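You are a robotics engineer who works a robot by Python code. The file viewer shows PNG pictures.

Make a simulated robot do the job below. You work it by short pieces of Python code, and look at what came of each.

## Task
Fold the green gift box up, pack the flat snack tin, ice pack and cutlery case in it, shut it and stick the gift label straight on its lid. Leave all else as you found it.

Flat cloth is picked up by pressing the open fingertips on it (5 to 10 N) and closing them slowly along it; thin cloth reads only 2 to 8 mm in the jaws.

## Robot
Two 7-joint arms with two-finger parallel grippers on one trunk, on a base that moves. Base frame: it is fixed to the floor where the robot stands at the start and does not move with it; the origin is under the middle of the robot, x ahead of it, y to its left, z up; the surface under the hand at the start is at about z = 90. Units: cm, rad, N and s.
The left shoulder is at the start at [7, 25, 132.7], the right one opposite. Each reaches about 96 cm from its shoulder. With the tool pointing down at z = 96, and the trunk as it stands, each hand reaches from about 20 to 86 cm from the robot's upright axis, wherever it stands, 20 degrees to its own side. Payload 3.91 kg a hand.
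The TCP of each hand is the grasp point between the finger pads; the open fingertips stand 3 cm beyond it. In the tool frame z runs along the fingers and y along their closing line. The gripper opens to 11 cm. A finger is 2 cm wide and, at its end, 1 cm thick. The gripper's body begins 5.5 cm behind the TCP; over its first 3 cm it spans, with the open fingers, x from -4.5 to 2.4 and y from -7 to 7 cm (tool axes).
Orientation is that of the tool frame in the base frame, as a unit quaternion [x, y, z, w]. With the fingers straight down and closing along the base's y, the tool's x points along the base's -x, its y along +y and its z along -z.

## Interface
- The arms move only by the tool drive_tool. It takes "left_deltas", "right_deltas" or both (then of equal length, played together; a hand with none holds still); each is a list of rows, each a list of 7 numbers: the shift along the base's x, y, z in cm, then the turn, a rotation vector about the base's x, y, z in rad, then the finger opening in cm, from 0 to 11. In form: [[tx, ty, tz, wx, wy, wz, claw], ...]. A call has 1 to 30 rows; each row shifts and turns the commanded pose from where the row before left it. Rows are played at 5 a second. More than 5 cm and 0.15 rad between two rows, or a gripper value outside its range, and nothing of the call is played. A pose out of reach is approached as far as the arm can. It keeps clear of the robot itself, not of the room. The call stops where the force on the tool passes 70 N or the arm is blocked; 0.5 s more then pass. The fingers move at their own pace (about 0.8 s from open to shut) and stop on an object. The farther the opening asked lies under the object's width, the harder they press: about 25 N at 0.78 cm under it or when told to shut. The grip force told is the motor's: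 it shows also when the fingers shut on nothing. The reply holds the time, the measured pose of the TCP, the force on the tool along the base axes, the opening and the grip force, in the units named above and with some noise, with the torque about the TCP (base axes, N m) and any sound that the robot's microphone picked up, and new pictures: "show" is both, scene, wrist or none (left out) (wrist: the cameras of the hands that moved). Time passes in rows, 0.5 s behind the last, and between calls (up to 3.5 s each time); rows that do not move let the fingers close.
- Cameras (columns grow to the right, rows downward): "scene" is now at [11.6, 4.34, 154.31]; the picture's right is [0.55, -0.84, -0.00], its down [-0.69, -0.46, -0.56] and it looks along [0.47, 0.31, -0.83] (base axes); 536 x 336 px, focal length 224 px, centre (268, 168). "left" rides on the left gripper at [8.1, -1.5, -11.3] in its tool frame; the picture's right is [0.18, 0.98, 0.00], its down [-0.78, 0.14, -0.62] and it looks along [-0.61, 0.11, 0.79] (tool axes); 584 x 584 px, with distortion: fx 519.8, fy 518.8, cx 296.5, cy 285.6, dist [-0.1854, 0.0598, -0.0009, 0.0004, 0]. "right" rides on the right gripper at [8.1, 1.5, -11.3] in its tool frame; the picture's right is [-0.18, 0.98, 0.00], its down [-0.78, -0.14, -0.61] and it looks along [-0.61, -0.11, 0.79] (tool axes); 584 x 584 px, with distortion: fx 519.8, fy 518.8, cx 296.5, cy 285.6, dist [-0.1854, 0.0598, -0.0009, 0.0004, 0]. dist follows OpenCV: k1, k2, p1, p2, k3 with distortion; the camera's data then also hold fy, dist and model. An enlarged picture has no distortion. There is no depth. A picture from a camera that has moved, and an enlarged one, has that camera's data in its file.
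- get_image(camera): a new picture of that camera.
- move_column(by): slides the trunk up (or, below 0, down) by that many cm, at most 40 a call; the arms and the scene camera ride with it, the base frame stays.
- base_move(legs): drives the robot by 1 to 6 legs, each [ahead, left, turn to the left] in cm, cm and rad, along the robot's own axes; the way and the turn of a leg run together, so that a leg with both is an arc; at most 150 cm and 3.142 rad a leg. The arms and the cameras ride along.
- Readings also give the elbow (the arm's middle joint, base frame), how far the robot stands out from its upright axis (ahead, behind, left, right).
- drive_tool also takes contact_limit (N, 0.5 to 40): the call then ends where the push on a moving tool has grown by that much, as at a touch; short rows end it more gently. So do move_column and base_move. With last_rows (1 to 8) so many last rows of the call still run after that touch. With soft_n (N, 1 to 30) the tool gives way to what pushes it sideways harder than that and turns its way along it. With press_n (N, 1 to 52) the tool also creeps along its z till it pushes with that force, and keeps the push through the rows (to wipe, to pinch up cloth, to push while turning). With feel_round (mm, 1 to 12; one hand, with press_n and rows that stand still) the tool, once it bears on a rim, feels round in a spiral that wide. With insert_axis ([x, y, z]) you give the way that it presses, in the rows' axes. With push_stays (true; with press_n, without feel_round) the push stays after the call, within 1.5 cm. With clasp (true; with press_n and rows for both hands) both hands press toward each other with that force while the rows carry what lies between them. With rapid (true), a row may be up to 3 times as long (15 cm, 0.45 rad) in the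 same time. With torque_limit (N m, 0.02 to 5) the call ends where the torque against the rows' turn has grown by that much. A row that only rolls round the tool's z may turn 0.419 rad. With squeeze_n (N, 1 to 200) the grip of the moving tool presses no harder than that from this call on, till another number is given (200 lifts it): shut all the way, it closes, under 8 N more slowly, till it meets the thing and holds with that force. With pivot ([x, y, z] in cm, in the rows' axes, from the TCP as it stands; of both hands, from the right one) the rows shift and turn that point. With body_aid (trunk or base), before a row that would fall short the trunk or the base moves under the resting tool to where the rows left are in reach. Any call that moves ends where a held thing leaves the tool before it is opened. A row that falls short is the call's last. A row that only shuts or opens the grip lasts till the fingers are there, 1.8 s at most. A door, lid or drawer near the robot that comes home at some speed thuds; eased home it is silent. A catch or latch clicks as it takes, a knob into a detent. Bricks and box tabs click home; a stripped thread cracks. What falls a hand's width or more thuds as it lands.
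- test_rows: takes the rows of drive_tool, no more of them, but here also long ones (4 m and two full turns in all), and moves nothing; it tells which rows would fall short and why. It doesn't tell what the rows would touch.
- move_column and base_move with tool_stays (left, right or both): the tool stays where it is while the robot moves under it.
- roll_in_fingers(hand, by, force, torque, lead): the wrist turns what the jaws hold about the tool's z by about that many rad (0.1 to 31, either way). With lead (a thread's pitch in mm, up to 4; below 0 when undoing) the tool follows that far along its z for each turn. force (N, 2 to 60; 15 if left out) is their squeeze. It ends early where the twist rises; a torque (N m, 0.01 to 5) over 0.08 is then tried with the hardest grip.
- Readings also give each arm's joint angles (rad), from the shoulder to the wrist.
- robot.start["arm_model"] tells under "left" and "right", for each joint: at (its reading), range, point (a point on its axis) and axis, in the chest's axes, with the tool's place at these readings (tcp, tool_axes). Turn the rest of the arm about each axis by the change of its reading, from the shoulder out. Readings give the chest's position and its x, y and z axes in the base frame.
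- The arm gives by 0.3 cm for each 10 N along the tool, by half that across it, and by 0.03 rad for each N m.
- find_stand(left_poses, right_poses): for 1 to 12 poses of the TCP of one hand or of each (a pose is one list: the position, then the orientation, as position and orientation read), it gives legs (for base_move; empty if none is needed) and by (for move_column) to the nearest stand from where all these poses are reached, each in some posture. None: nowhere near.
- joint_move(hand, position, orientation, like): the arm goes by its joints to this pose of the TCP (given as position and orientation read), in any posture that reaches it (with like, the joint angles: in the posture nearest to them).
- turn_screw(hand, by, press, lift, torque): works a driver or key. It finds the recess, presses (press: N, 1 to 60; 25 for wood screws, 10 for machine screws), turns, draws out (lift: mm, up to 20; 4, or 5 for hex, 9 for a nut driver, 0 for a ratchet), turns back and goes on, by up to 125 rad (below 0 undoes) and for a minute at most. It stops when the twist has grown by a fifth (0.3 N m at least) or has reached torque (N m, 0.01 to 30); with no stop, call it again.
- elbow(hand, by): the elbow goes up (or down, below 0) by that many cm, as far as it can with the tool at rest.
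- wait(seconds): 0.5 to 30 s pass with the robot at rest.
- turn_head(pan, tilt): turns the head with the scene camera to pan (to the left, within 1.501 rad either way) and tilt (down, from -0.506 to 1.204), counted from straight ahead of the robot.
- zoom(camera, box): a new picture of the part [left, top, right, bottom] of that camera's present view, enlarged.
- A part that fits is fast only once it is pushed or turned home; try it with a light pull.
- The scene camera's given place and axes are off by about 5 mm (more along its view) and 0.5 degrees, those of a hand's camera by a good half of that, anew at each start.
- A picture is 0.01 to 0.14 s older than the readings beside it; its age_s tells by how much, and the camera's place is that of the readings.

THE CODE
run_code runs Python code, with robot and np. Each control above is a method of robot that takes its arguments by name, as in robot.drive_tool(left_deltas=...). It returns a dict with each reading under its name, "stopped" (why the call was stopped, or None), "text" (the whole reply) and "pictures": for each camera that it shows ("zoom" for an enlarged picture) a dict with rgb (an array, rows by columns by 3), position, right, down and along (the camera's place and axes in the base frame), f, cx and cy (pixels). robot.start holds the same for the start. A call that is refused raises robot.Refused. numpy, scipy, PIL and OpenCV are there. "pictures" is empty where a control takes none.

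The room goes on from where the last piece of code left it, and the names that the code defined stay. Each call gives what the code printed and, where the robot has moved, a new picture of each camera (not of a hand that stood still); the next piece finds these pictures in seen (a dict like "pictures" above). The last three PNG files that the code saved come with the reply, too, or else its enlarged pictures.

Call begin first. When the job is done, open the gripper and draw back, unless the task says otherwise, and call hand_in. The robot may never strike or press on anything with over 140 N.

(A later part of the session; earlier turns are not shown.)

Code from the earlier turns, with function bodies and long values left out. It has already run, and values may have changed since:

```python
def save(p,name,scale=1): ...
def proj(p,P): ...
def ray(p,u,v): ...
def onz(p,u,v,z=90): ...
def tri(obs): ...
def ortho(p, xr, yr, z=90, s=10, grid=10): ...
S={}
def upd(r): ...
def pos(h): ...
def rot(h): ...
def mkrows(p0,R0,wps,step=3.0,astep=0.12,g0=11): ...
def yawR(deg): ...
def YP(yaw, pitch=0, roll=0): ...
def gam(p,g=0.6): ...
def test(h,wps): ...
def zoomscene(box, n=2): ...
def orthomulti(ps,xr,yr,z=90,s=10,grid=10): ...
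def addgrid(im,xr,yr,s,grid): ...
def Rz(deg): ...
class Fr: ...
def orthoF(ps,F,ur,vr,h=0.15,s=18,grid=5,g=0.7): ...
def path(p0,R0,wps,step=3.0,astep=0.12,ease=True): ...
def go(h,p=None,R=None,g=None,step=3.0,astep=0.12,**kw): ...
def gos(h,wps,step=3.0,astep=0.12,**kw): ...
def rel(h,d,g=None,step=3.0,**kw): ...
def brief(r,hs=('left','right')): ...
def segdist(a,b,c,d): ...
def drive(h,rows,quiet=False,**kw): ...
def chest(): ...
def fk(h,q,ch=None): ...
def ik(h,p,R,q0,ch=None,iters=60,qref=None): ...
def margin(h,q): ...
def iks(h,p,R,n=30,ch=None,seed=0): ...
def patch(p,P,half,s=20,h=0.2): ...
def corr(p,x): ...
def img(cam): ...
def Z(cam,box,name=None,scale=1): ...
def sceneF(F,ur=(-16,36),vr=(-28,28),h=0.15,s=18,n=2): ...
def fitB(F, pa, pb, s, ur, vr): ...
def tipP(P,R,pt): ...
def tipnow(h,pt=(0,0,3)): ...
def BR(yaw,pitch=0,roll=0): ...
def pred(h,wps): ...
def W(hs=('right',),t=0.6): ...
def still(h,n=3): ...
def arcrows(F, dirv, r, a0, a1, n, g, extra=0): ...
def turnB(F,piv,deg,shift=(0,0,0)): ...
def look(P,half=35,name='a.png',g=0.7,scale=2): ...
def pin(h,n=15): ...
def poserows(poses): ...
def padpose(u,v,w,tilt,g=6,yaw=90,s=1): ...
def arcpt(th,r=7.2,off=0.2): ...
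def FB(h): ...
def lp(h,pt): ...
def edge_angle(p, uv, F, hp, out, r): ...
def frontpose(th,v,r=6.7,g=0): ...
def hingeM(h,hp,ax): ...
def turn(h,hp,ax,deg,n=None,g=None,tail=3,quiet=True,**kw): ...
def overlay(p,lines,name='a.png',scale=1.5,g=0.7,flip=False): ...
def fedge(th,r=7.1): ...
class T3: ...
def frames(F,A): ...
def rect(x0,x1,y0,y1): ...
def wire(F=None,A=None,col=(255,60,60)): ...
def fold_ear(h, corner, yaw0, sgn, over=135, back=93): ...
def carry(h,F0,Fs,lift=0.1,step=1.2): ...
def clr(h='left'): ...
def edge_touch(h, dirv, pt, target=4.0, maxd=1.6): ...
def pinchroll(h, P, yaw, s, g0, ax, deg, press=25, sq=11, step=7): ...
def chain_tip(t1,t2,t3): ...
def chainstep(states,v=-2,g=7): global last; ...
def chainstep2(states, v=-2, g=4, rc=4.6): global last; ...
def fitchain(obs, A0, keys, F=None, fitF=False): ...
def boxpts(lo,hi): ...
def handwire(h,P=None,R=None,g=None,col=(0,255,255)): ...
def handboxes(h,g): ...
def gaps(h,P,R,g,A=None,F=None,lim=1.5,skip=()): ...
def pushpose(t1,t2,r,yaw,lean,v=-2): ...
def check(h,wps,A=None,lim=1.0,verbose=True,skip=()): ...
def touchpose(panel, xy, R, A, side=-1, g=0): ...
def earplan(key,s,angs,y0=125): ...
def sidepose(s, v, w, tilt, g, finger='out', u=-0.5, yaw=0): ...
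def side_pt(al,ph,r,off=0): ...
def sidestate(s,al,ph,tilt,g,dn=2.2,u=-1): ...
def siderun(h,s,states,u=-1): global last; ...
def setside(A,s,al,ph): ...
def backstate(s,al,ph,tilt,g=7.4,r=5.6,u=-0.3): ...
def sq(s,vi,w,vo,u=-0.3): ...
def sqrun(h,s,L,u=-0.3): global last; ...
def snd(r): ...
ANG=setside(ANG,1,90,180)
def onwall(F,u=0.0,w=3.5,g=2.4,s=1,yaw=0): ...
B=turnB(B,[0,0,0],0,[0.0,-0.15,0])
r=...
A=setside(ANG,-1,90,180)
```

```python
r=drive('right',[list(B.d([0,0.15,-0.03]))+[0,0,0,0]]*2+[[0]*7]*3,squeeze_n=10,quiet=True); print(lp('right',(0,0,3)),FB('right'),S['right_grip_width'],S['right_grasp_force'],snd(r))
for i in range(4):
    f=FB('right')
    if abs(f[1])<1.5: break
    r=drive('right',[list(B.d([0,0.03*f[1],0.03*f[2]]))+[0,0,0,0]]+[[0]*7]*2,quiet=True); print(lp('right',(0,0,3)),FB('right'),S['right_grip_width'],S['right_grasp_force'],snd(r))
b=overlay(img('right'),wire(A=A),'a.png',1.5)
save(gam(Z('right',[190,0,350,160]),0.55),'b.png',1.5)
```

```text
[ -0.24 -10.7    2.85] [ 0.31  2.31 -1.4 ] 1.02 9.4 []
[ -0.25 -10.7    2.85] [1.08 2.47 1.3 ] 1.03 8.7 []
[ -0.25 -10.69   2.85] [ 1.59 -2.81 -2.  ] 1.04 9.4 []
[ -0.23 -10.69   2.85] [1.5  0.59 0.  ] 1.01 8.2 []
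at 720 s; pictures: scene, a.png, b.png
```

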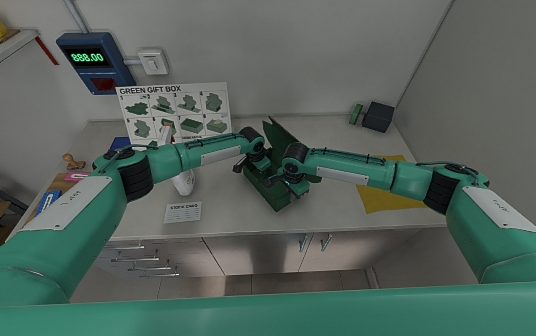

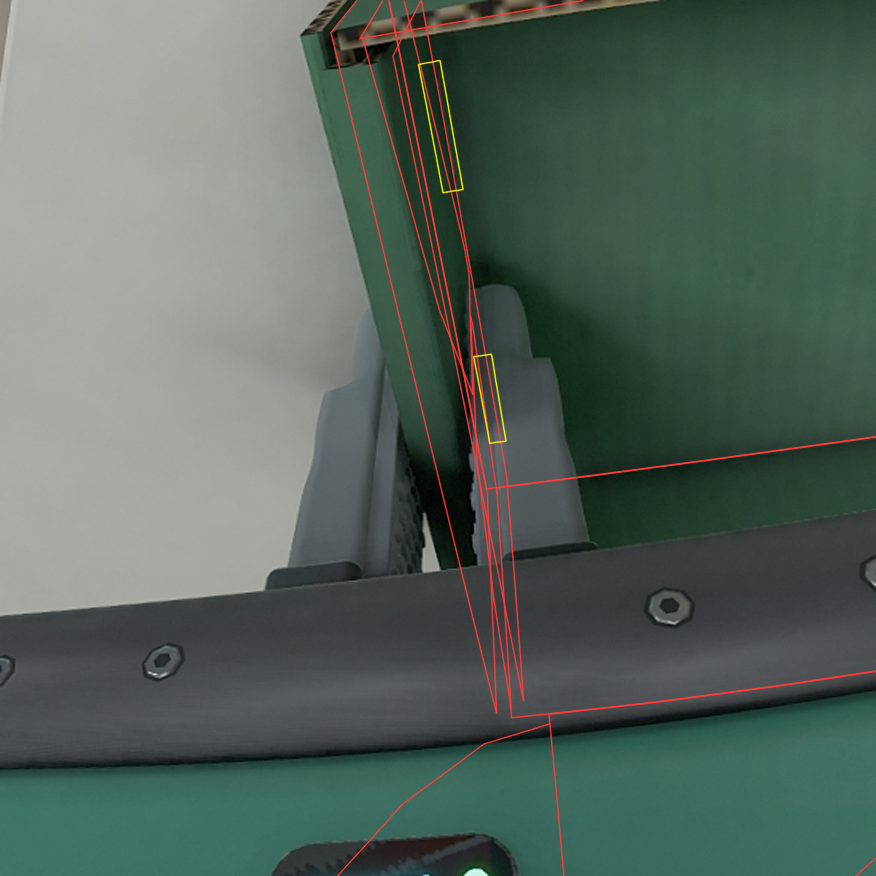

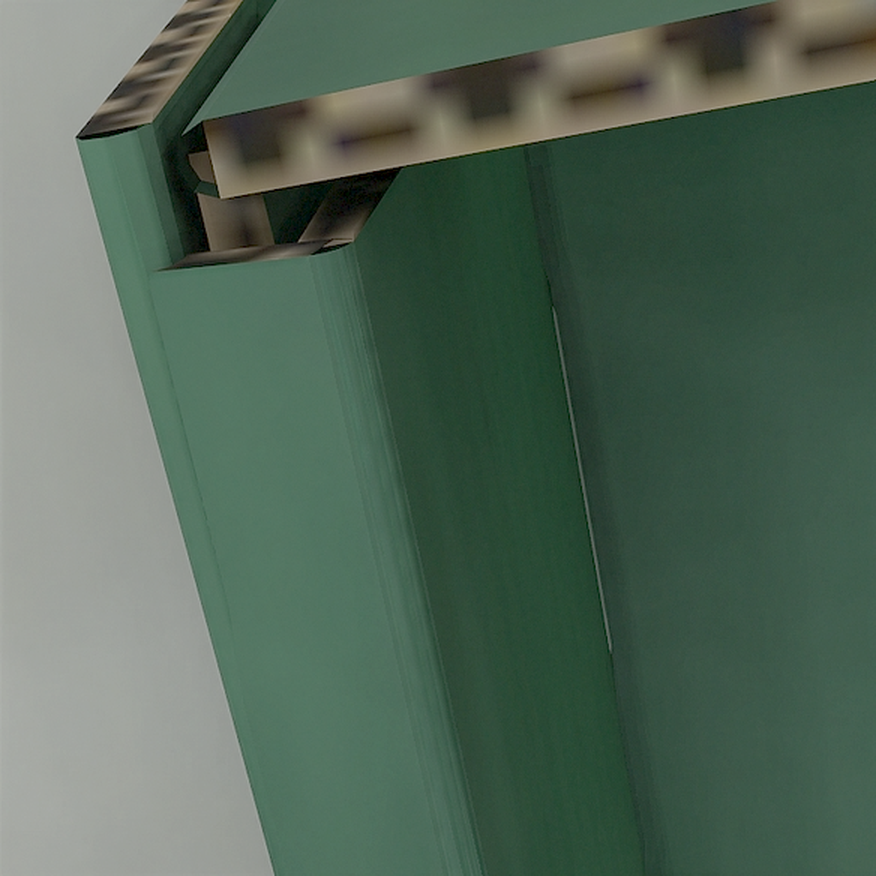

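```python
B=turnB(B,[0,0,0],0,[0.05,-0.22,0])
r=drive('right',[[0]*6+[1.6]]*3,quiet=True); print(lp('right',(0,0,3)),FB('right'),S['right_grip_width'])
R=BR(0,27,0)
wps=[(tipP(B.w([4.0,-10.4,2.3]),R,(0,0,3)),R,1.6)]
r=drive('right',path(pos('right'),rot('right'),wps,1.0,0.06),quiet=True); print(lp('right',(0,0,3)),FB('right'),S['right_grip_width'])
r=drive('right',[[0]*7]*4,squeeze_n=25,quiet=True); print(lp('right',(0,0,3)),FB('right'),S['right_grip_width'],S['right_grasp_force'],snd(r))
save(gam(img('right'),0.55),'a.png',1.5)
```

```text
[ -0.39 -10.65   2.85] [ 0.23  0.45 -0.8 ] 1.58
[  3.94 -10.18   2.39] [-0.91 -0.81  0.7 ] 1.67
[  4.06 -10.44   2.34] [-0.67 -4.84  2.3 ] 0.89 25.0 []
at 725 s; pictures: scene, right, a.png
```

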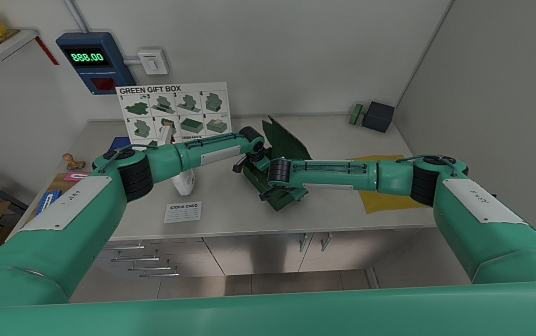

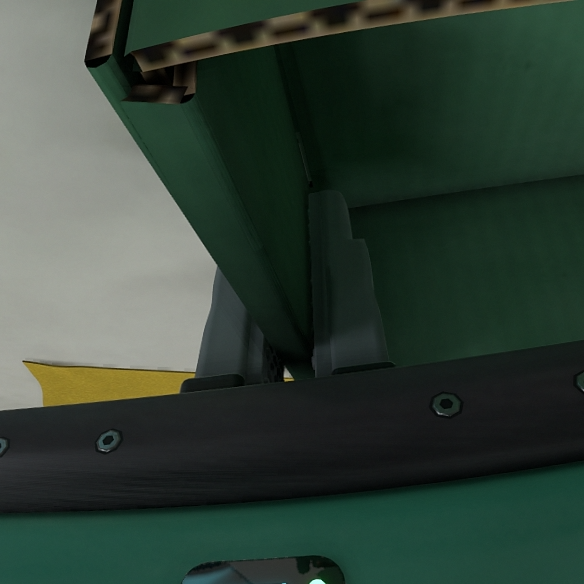

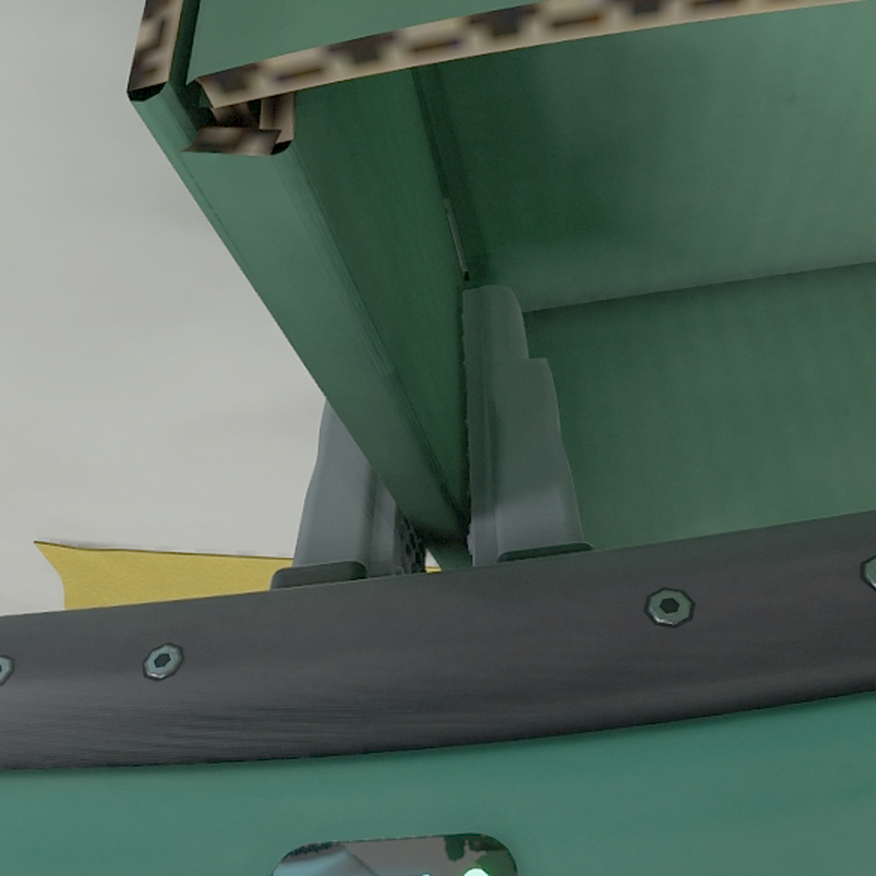

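```python
r=drive('right',[list(B.d([0,-0.14,0]))+[0,0,0,0]]+[[0]*7]*3,squeeze_n=10,quiet=True); print(lp('right',(0,0,3)),FB('right'),S['right_grip_width'],S['right_grasp_force'],snd(r))
for i in range(20):
    r=drive('right',[list(B.d([0,0,-0.19]))+[0,0,0,0]]+[[0]*7]*2,quiet=True)
    print(i,lp('right',(0,0,3)),FB('right'),B.R.inv().apply(S['right_wrist_torque']),S['right_grip_width'],S['right_grasp_force'],snd(r))
    if r['bad'] or snd(r) or FB('right')[2]>42: break
save(gam(img('right'),0.55),'a.png',1.5)
```

```text
[  4.06 -10.43   2.34] [ 0.84 -1.19  1.1 ] 0.9 11.0 []
0 [  4.06 -10.43   2.34] [ 1.67 -2.87  6.8 ] [-0.07  0.03  0.08] 0.9 10.4 []
1 [  4.06 -10.43   2.32] [ 1.48 -4.39  8.7 ] [-0.09 -0.02  0.04] 0.91 10.6 []
2 [  4.03 -10.52   2.2 ] [ 3.81 -2.92 11.3 ] [-0.12  0.12  0.03] 0.93 11.4 []
3 [  4.03 -10.51   2.19] [ 0.22 -3.25 13.7 ] [-0.14  0.11  0.02] 0.93 11.8 ['heard: click, click']
at 729 s; pictures: scene, a.png
```

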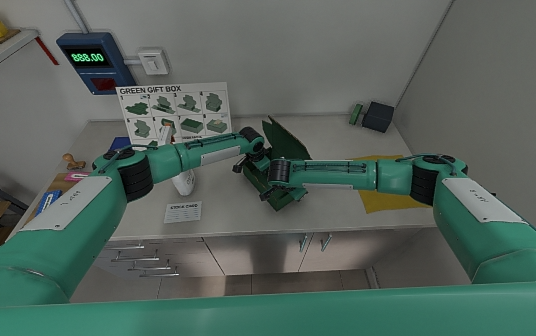

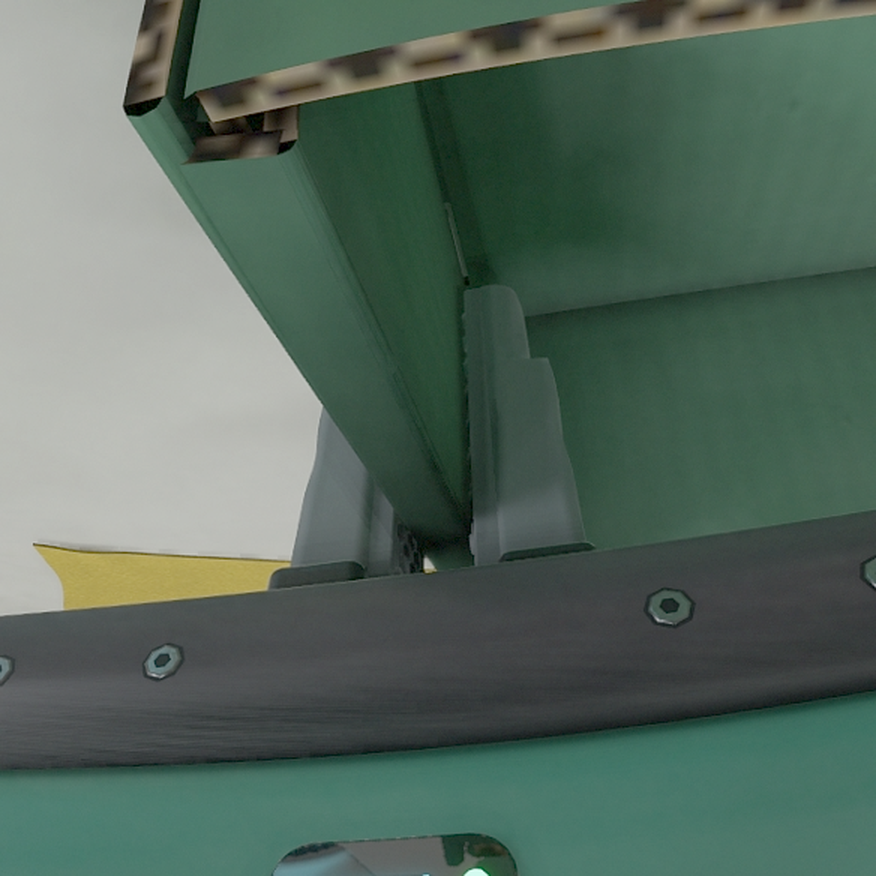

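```python
for i in range(12):
    r=drive('right',[list(B.d([0,0,-0.22]))+[0,0,0,0]]+[[0]*7]*2,quiet=True)
    print(i,lp('right',(0,0,3)),FB('right'),B.R.inv().apply(S['right_wrist_torque']),S['right_grip_width'],snd(r))
    if r['bad'] or snd(r) or FB('right')[2]>27 or lp('right',(0,0,3))[2]<1.0: break
r=drive('right',[[0,0,0.5,0,0,0,0]]*2+[[0]*6+[2.4]]*3,squeeze_n=200,quiet=True); print(lp('right',(0,0,3)),FB('right'),S['right_grip_width'])
R=BR(0,15,0)
wps=[(tipP(B.w([2,-10.45,6]),R,(0,0,3)),R,2.4),(tipP(B.w([-1,-10.45,11]),R,(0,0,3)),R,2.4)]
r=drive('right',path(pos('right'),rot('right'),wps,2.0,0.1),quiet=True); print(lp('right',(0,0,3)),FB('right'),S['right_grip_width'])
ANG=setside(ANG,-1,90,180); ANG.update(back=89,br=90,fr=90)
rel('left',[0,0,10],quiet=True)
overlay(img('right'),wire(),'z1.png')
overlay(look(B.w([0,0,8]),70,None),wire(),'z2.png',2)
```

```text
0 [  3.99 -10.45   1.87] [ 0.68 -4.26 13.3 ] [-0.14  0.05  0.04] 0.94 []
1 [  3.94 -10.4    1.78] [-0.33 -5.37 12.8 ] [-0.16  0.04 -0.01] 0.93 []
2 [  4.   -10.39   1.44] [ 0.48 -5.   13.2 ] [-0.15  0.1   0.03] 0.93 []
3 [  3.91 -10.4    1.2 ] [ 0.92 -3.17 13.8 ] [-0.09  0.14  0.02] 0.94 []
4 [  4.02 -10.36   1.15] [ 2.37 -2.8  16.  ] [-0.08  0.37 -0.01] 0.94 []
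5 [  3.95 -10.37   1.11] [ 0.92 -1.25 18.7 ] [-0.14  0.42 -0.01] 0.94 []
6 [  3.86 -10.41   0.89] [ 0.36 -4.51 21.6 ] [-0.18  0.56 -0.03] 0.94 []
[  3.95 -10.39   1.14] [-0.42 -0.05  2.8 ] 2.39
[ -0.9  -10.37  10.94] [-0.36 -1.25  0.  ] 2.39
at 739 s; pictures: scene, right, left, z1.png, z2.png
```

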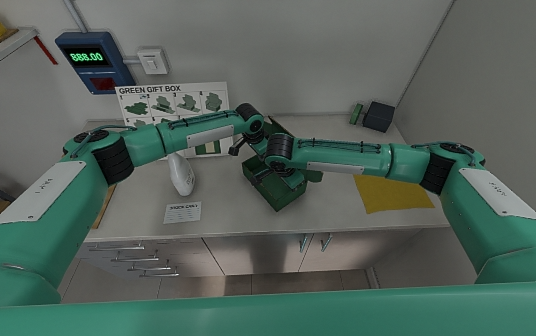

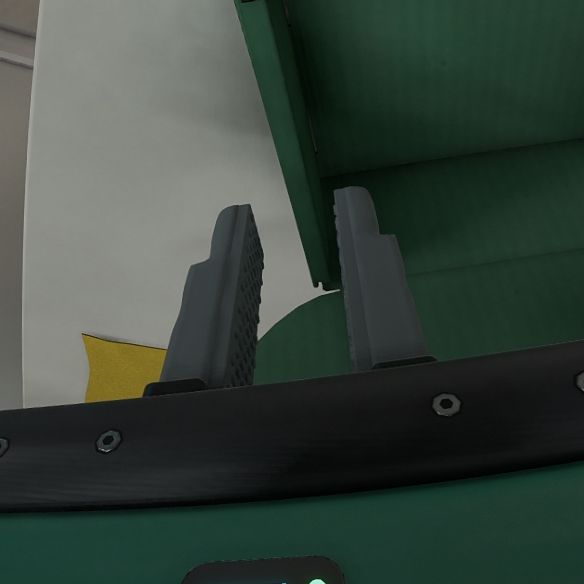

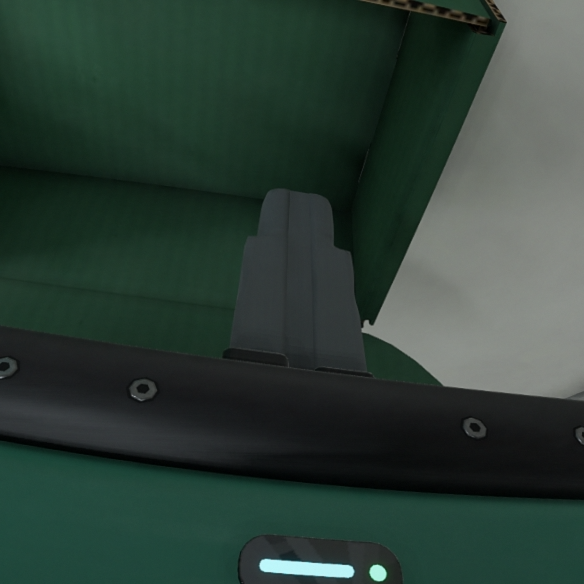

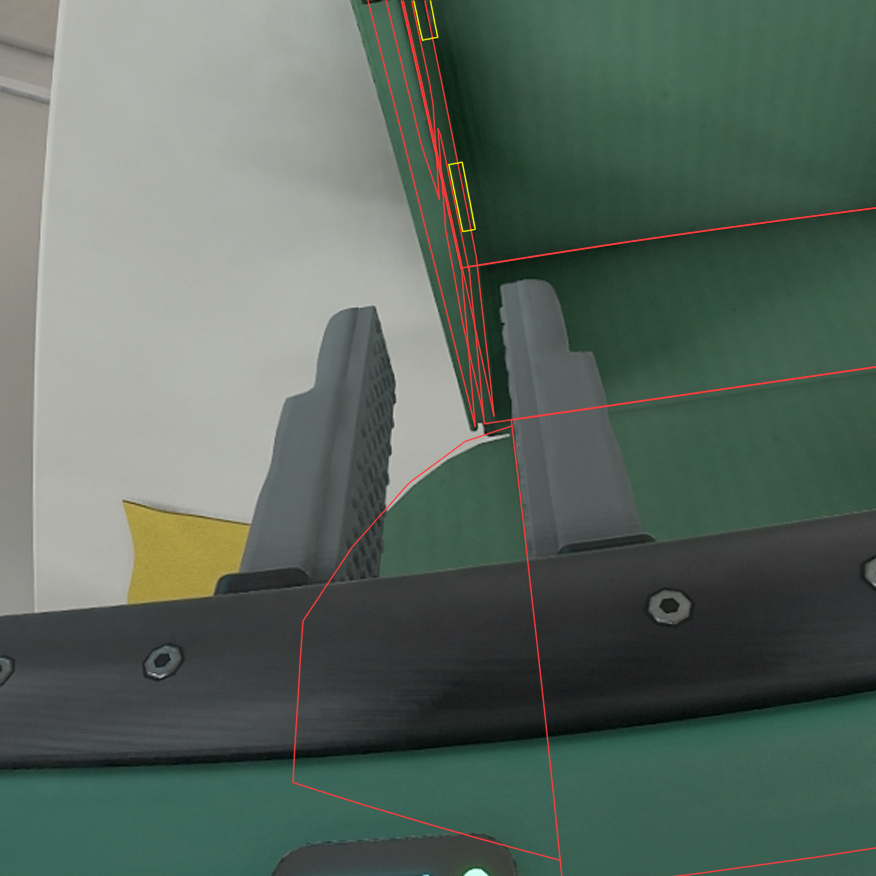

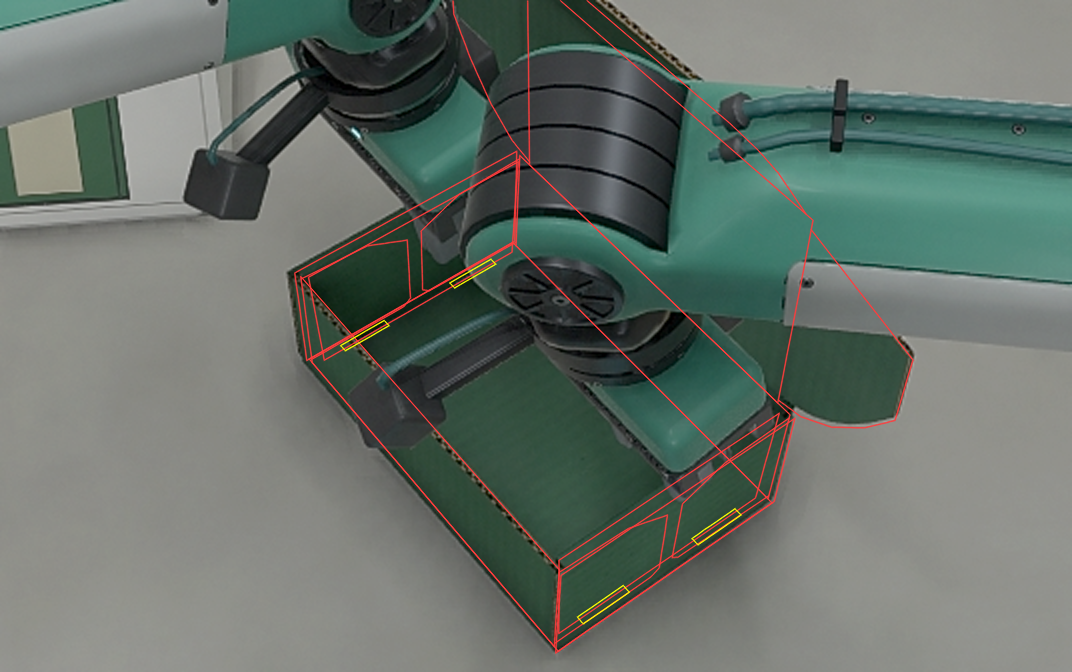

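```python
ANG.update(back=89,lid=0,tuck=33)
wl=[(B.w([-6,7,15]),BR(0,12),0),(np.array([36,45,112.]),YP(-10,20),0)]
c=check('left',wl); test('left',wl)
if c[2]>11 and c[0]<0.3:
    r=gos('left',wl)
    wr=[onwall(B,-2.3,10,s=-1),onwall(B,-2.3,3.5,s=-1)]
    check('right',wr)
    r=gos('right',wr,step=1.5)
    r=drive('right',[[0]*7]*4,squeeze_n=25); print(FB('right'))
    F0=B; ks=np.linspace(0,1,9)[1:]
    Fs=[Fr(B.o[0]+(46-B.o[0])*k,B.o[1]+(25-B.o[1])*k,B.deg+(3.5-B.deg)*k) for k in ks]
    p=F0.l(pos('right')); Rl=F0.R.inv()*rot('right')
    c=check('right',[(F.w(p),F.R*Rl,0) for F in Fs],lim=-9)
    if c[0]<0.3 and c[1]>-30 and 0.7<S['right_grip_width']<1.1:
        r=carry('right',F0,Fs,lift=0.1); B=Fs[-1]
        drive('right',[[0,0,-0.15,0,0,0,0]]+[[0]*7]*2,quiet=True); print(FB('right'))
overlay(look(B.w([0,0,10]),70,None),wire(),'z2.png',2);
```

```text
check left ikerr 0.0 elbow y 67 bottle 16 {}
every row is in reach
t=741.1 stop=None
 left p=[ 36.06  45.   112.06] z=[ 0.33 -0.06 -0.94] y=[ 0.17  0.98 -0.  ] F=[0.3, 0.1, 0.9] T=[-0.02, 0.0, 0.02] w=0.00 g=19.7 el=[ 18.  81. 132.]
check right ikerr 0.0 elbow y -10 bottle 38 {'tip-1/sr': 0.7, 'tip1/sr2': 0.7, 'fin-1/sr': 0.7, 'fin1/sr2': 0.7}
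t=744.2 stop=None
 right p=[39.08 23.35 96.57] z=[-0.  0. -1.] y=[ 0.78  0.63 -0.  ] F=[-0.5, 0.3, 0.0] T=[0.0, 0.03, 0.03] w=2.39 g=0.0 el=[ 26. -11. 121.]
t=745.4 stop=None
 right p=[39.1  23.38 96.53] z=[-0.  0. -1.] y=[ 0.78  0.63 -0.  ] F=[0.8, -0.4, 1.9] T=[-0.02, -0.07, 0.0] w=0.87 g=25.0 el=[ 25. -11. 122.]
[0.81 0.37 1.9 ]
check right ikerr 0.0 elbow y -15 bottle 41 {}
t=751.1 stop=None
 right p=[44.45 14.45 96.62] z=[-0. -0. -1.] y=[-0.06  1.   -0.  ] F=[1.0, 0.1, -1.6] T=[-0.01, 0.04, -0.02] w=0.87 g=24.8 el=[ 26. -16. 126.]
[-0.44 -0.67  1.9 ]
at 752 s; pictures: scene, right, left, z2.png
```

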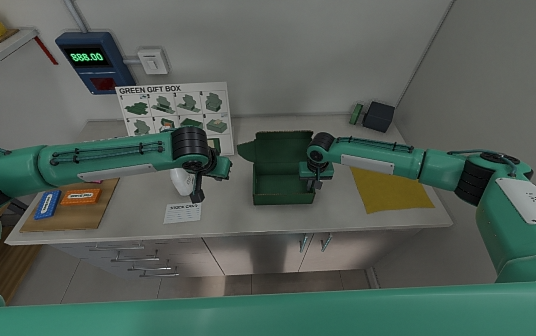

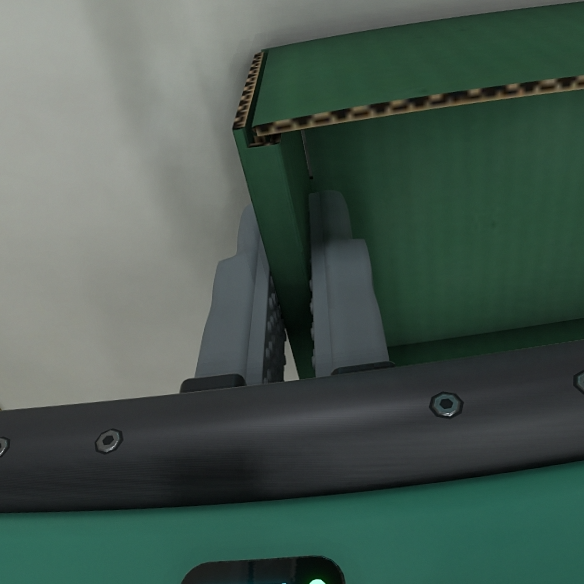

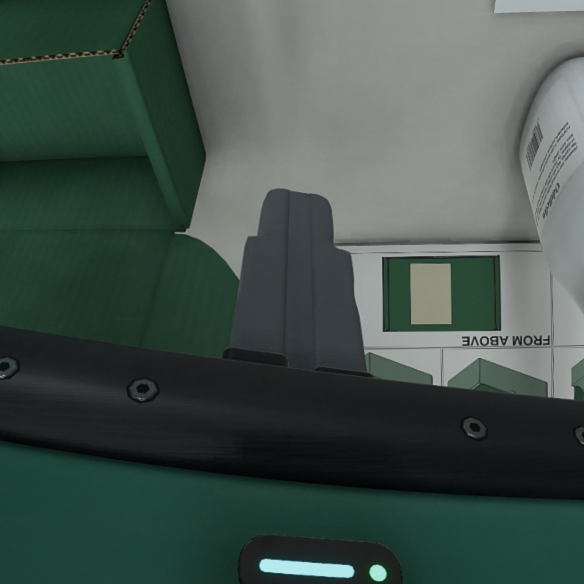

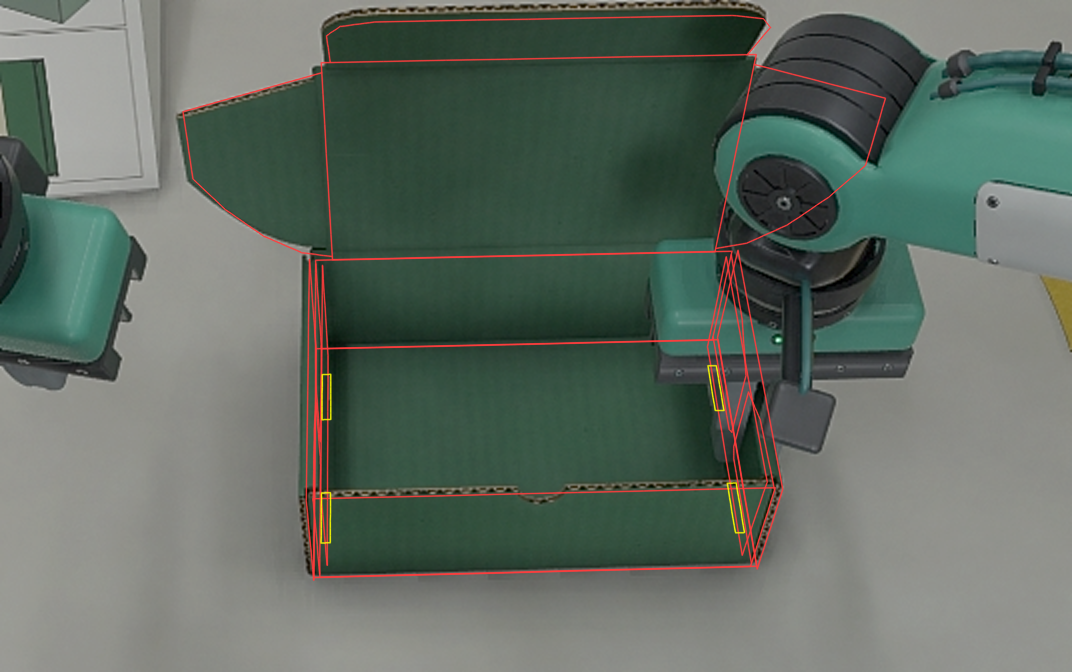

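```python
ANG.update(tuck=27)
def lidpush(beta,r=8.5,v=5,pit=None,off=0.0):
    b=np.radians(beta); pit=np.interp(beta,[0,55],[62,35]) if pit is None else pit
    R=BR(0,pit); n=np.array([-np.cos(b),0,np.sin(b)])
    P=np.array([6.95+r*np.sin(b),v,7.45+r*np.cos(b)])+n*(0.15+off+abs(np.sin(np.radians(90-beta-pit))))
    return (tipP(B.w(P),R,(0,0,3)),R,0)
pl=[lidpush(0,off=4)]+[lidpush(b) for b in (0,10,20,30,40,52)]
pre=[(B.w([-5,10,21]),BR(0,45),0),pl[0]]
c=check('left',pre); check('left',pre+pl,lim=-9); test('left',pre+pl)
if c[2]>11 and c[0]<0.3 and not c[3]:
    r=gos('left',pre,quiet=True)
    for i in range(6):
        r=drive('left',poserows(pl[i:i+2])+still('left',1),quiet=True); print(i,FB('left'),FB('right'))
        if r['bad'] or np.linalg.norm(FB('left'))>8: break
    r=gos('left',[pl[3],pl[0]],quiet=True)
ANG.update(lid=-14)
overlay(look(B.w([0,0,12]),70,None),wire(),'z2.png',2);
```

```text
check left ikerr 0.0 elbow y 66 bottle 20 {}
check left ikerr 0.0 elbow y 62 bottle 18 {}
every row is in reach
0 [-0.28  0.32 -0.4 ] [0.84 0.65 2.1 ]
1 [-0.44 -0.57 -0.6 ] [1.62 0.2  2.2 ]
2 [-1.86 -0.99 -0.3 ] [1.73 0.5  1.4 ]
3 [-1.37  0.48  0.5 ] [0.92 0.34 1.2 ]
4 [-0.74 -0.66  3.  ] [1.06 0.94 2.3 ]
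5 [-0.46 -0.97  3.  ] [ 0.97 -0.56  2.1 ]
at 760 s; pictures: scene, left, z2.png
```

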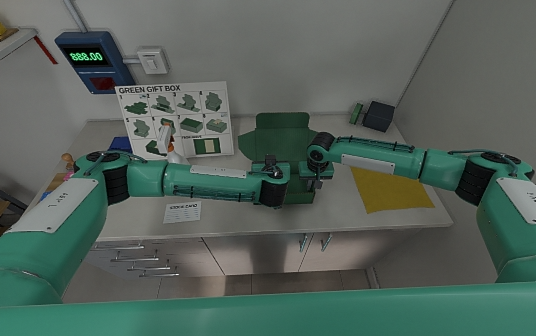

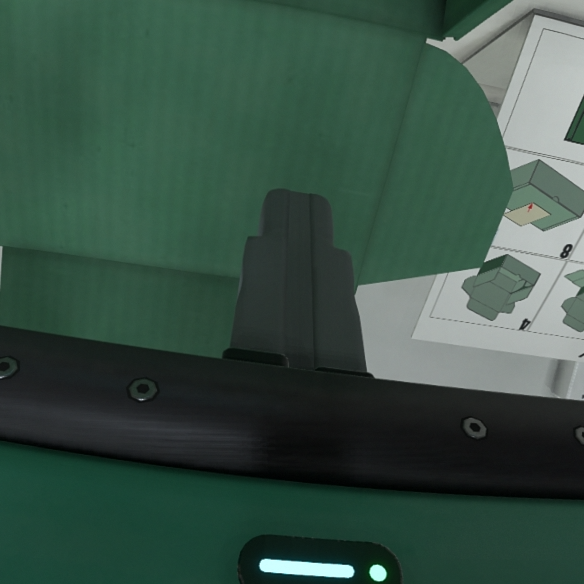

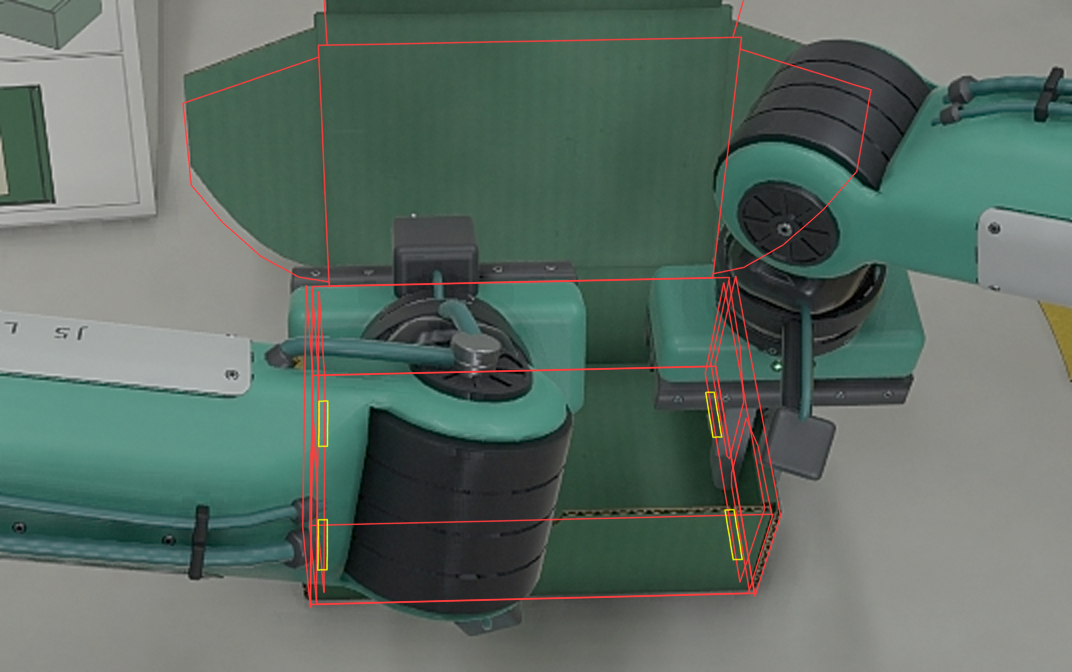

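```python
ANG.update(lid=-25)
drive('right',[[0]*6+[2.6]]*3,squeeze_n=200,quiet=True)
gos('right',[onwall(B,-2.5,11,2.6,s=-1),(np.array([36,8,115.]),YP(0,10),2.6)],quiet=True)
gos('left',[(np.array([40,40,118.]),YP(0,20),0)],quiet=True)
print(S['right_elbow'],clr())
r=upd(robot.turn_head(pan=-0.45,tilt=0.6))
q=look(np.array([86,-15,92.]),22,'a.png',0.8,2)
```

```text
[19.35, -26.79, 134.73] (25.1, 23.4)
at 768 s; pictures: scene, right, left, a.png
```

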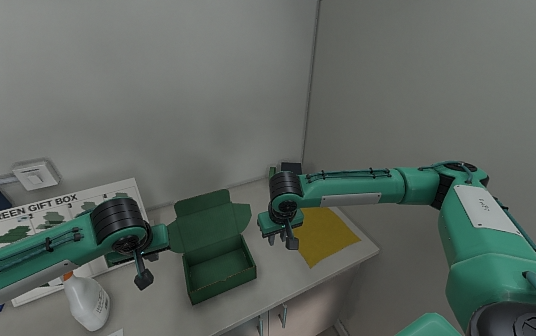

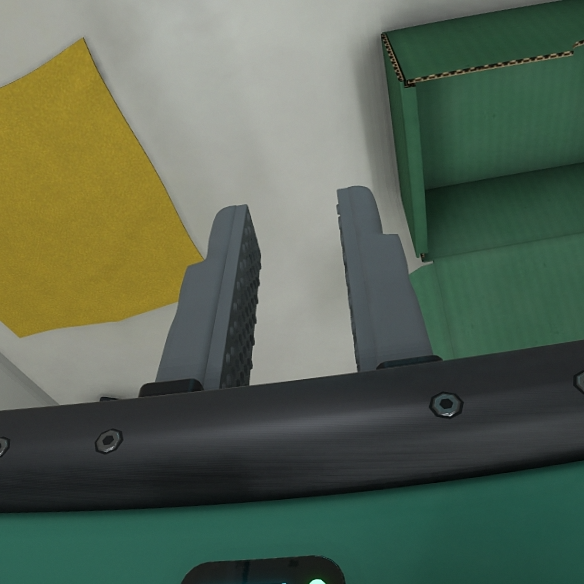

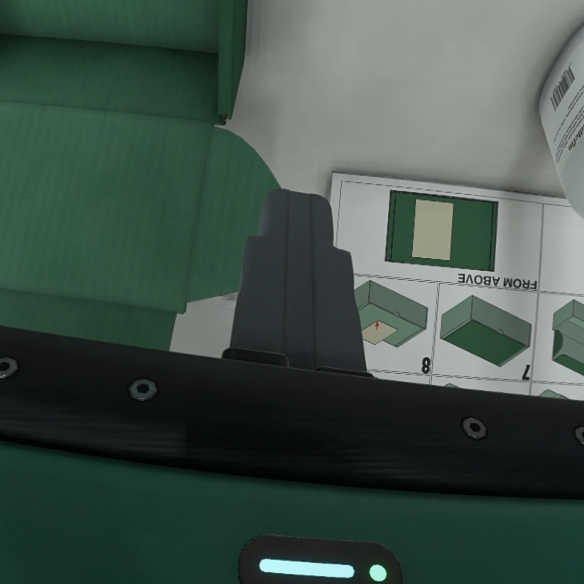

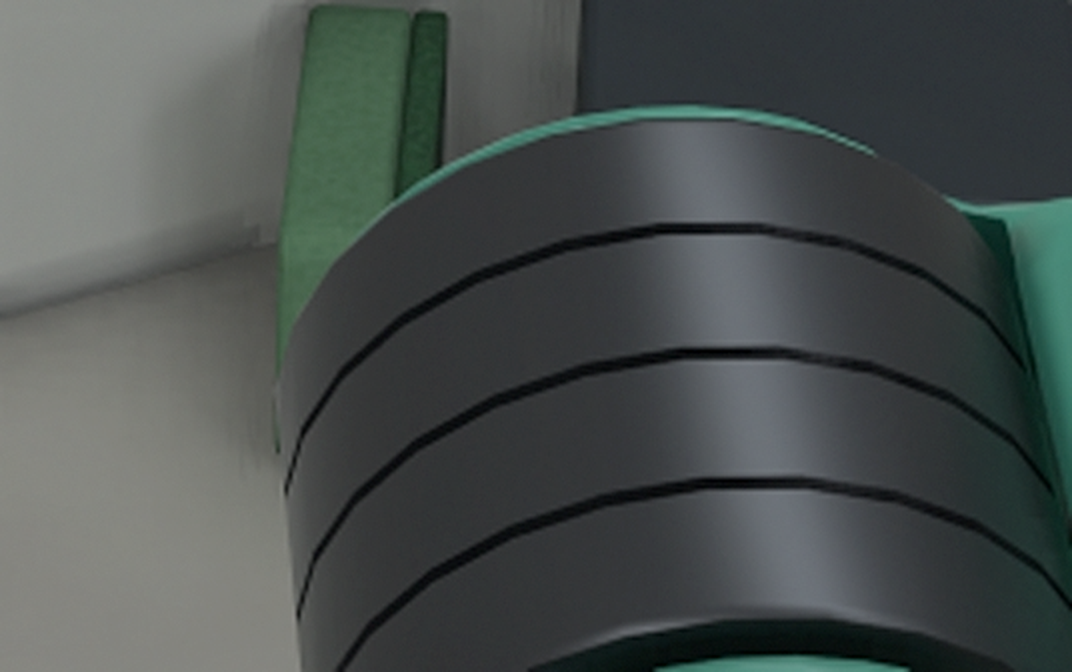

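```python
wr=[(np.array([50,2,112.]),YP(-15,35),9),(np.array([60,-2,106.]),YP(-25,50),9)]
c=check('right',wr); test('right',wr)
if c[1]>-30 and c[0]<0.3: gos('right',wr)
p=img('right'); uv=proj(p,np.array([86,-14,93.]))[0]; print(uv)
q=Z('right',[uv[0]-110,uv[1]-110,uv[0]+110,uv[1]+110]); save(np.ascontiguousarray(np.rot90(gam(q,0.8),2)),'a.png',1.6)
r=upd(robot.turn_head(pan=0.35,tilt=0.6))
gos('left',[(np.array([30,40,108.]),YP(0,10),0)],quiet=True)
q=look(np.array([70,52,105.]),30,'b.png',0.9,2)
```

```text
check right ikerr 0.0 elbow y -25 bottle 57 {}
every row is in reach
t=770.8 stop=None
 right p=[ 59.86  -1.96 105.99] z=[ 0.69 -0.33 -0.64] y=[0.43 0.9  0.  ] F=[0.4, 0.1, -0.1] T=[-0.03, 0.04, 0.01] w=8.96 g=0.1 el=[ 22. -21. 129.]
[317.44 139.65]
at 774 s; pictures: scene, right, left, a.png, b.png
```

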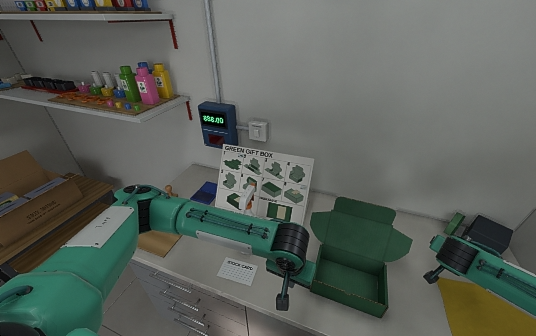

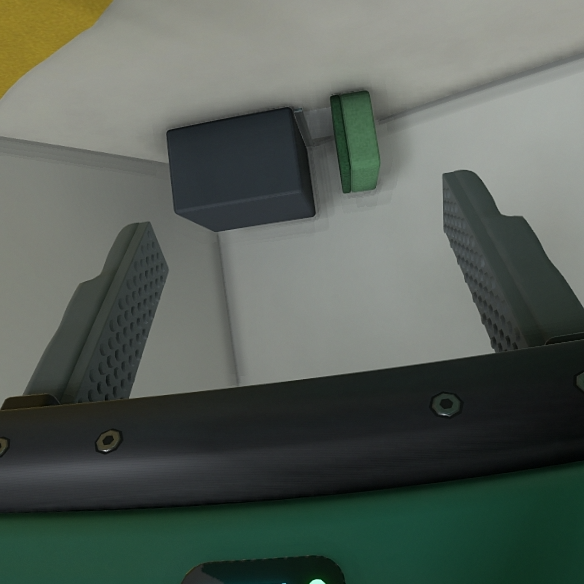

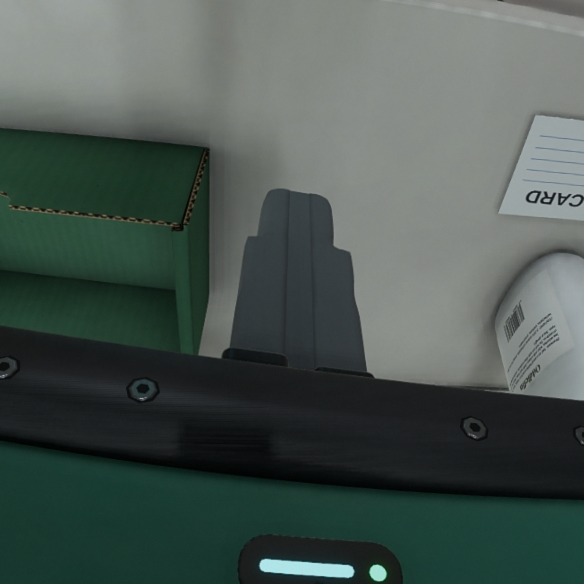

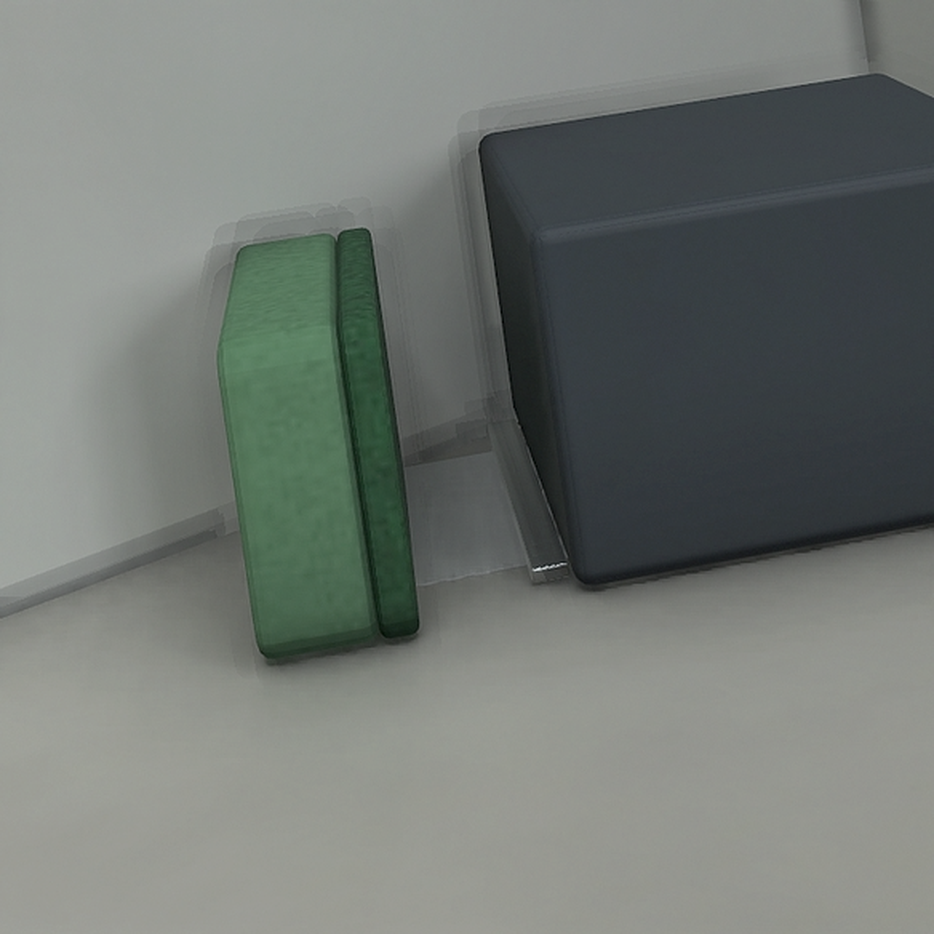

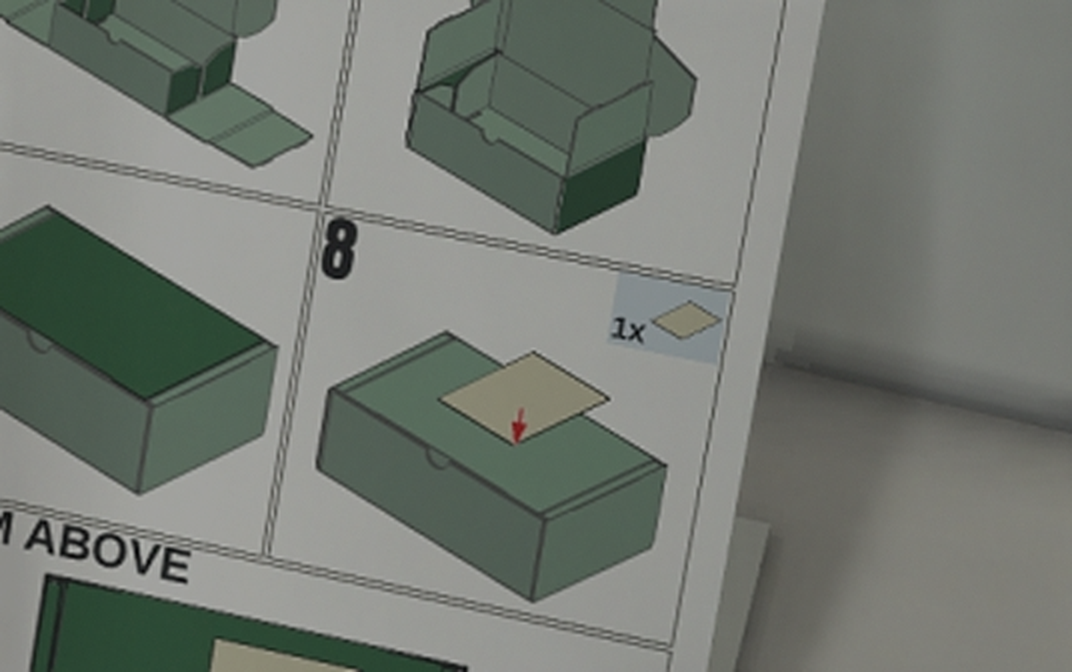

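```python
rel('left',[-5,0,10],quiet=True)
r=upd(robot.base_move(legs=[[13,-1,0]],tool_stays='right')); brief(r); print(S['robot x, y, heading'],clr())
def campose(h,C,T,yaw_hint=None):
    # hand pose that puts its camera at C with the target T about 14 deg above the picture's middle
    d=np.array(T,float)-np.array(C,float); yaw=np.degrees(np.arctan2(d[1],d[0])); pit=np.degrees(np.arctan2(np.hypot(d[0],d[1]),-d[2]))
    R=YP(yaw,pit-37.5+16); cam=np.array([8.1,1.5 if h=='right' else -1.5,-11.3])
    return (np.array(C,float)-R.apply(cam),R,10)
v1=campose('right',[68,-6,120],[88,-13,90]); v2=campose('right',[72,12,110],[88,-13,91])
for v in (v1,v2):
    print(v[0]); check('right',[v]); test('right',[v])
```

```text
t=779.5 stop=None
 left p=[ 37.71  39.74 117.96] z=[ 0.18 -0.01 -0.98] y=[ 0.    1.   -0.01] F=[-0.3, 0.1, 0.1] T=[0.03, 0.01, 0.02] w=0.00 g=19.7 el=[ 34.  77. 132.]
 right p=[ 59.49  -2.05 106.15] z=[ 0.69 -0.33 -0.64] y=[0.43 0.9  0.  ] F=[-0.3, -0.1, -0.1] T=[0.02, 0.02, 0.02] w=8.96 g=0.0 el=[ 30. -27. 129.]
[-2.2, 28.14, 0.075] (20.2, 24.1)
[ 77.46 -10.9  110.95]
check right ikerr 0.0 elbow y -26 bottle 60 {}
every row is in reach
[ 77.84   0.09 105.59]
check right ikerr 0.0 elbow y -25 bottle 56 {'cam/dr': -0.9}
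every row is in reach
at 780 s; pictures: scene, right, left
```

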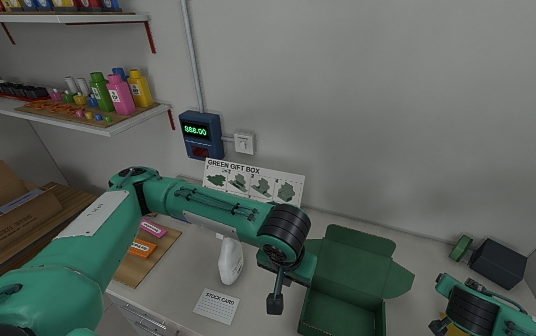

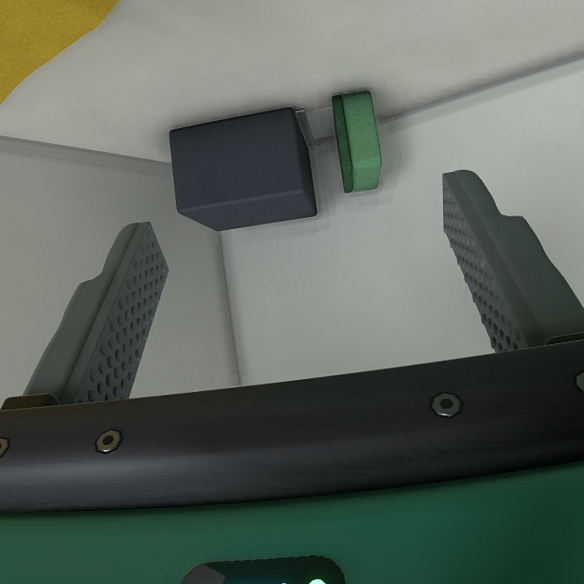

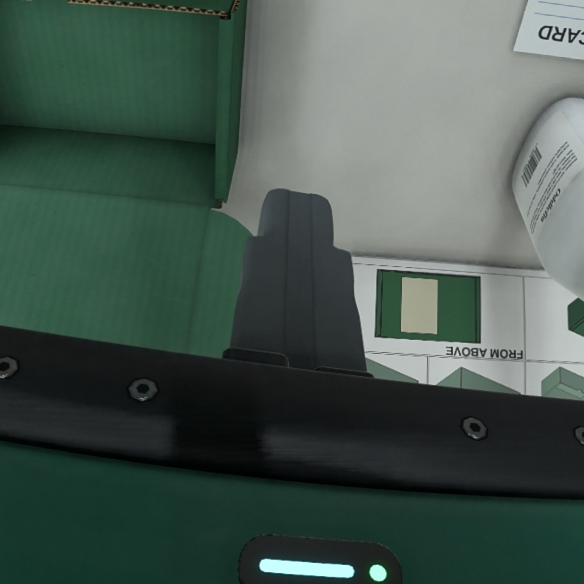

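```python
r=gos('right',[(np.array([66,-6,112.]),YP(-20,25),10),v1])
def zat(h,P,half,name,g=0.8,sc=1.6):
    p=img(h); uv=proj(p,np.array(P,float))[0]
    q=Z(h,[max(0,uv[0]-half),max(0,uv[1]-half),min(584,uv[0]+half),min(584,uv[1]+half)]); 
    if name: save(np.ascontiguousarray(np.rot90(gam(q,g),2)),name,sc)
    return q
q1=zat('right',[88,-13,92],130,'a.png')
v2=campose('right',[77,10,110],[88,-13,91]); c=check('right',[v2]); print(v2[0])
if not r['bad'] and not c[3] and c[0]<0.3:
    r=gos('right',[v2]); q2=zat('right',[88,-13,92],130,'b.png')
```

```text
t=782.1 stop=None
 right p=[ 77.57 -10.81 110.79] z=[ 0.22 -0.07 -0.97] y=[0.33 0.94 0.  ] F=[-0.5, 0.7, 0.8] T=[-0.03, 0.02, 0.0] w=10.06 g=0.1 el=[ 37. -20. 134.]
check right ikerr 0.0 elbow y -19 bottle 61 {}
[ 81.19  -2.23 104.67]
t=784.7 stop=None
 right p=[ 81.24  -2.17 104.8 ] z=[ 0.22 -0.48 -0.85] y=[ 0.9   0.43 -0.01] F=[-0.2, -0.3, -0.6] T=[0.03, -0.01, 0.0] w=10.06 g=0.1 el=[ 43.  -7. 130.]
at 785 s; pictures: scene, right, a.png, b.png
```

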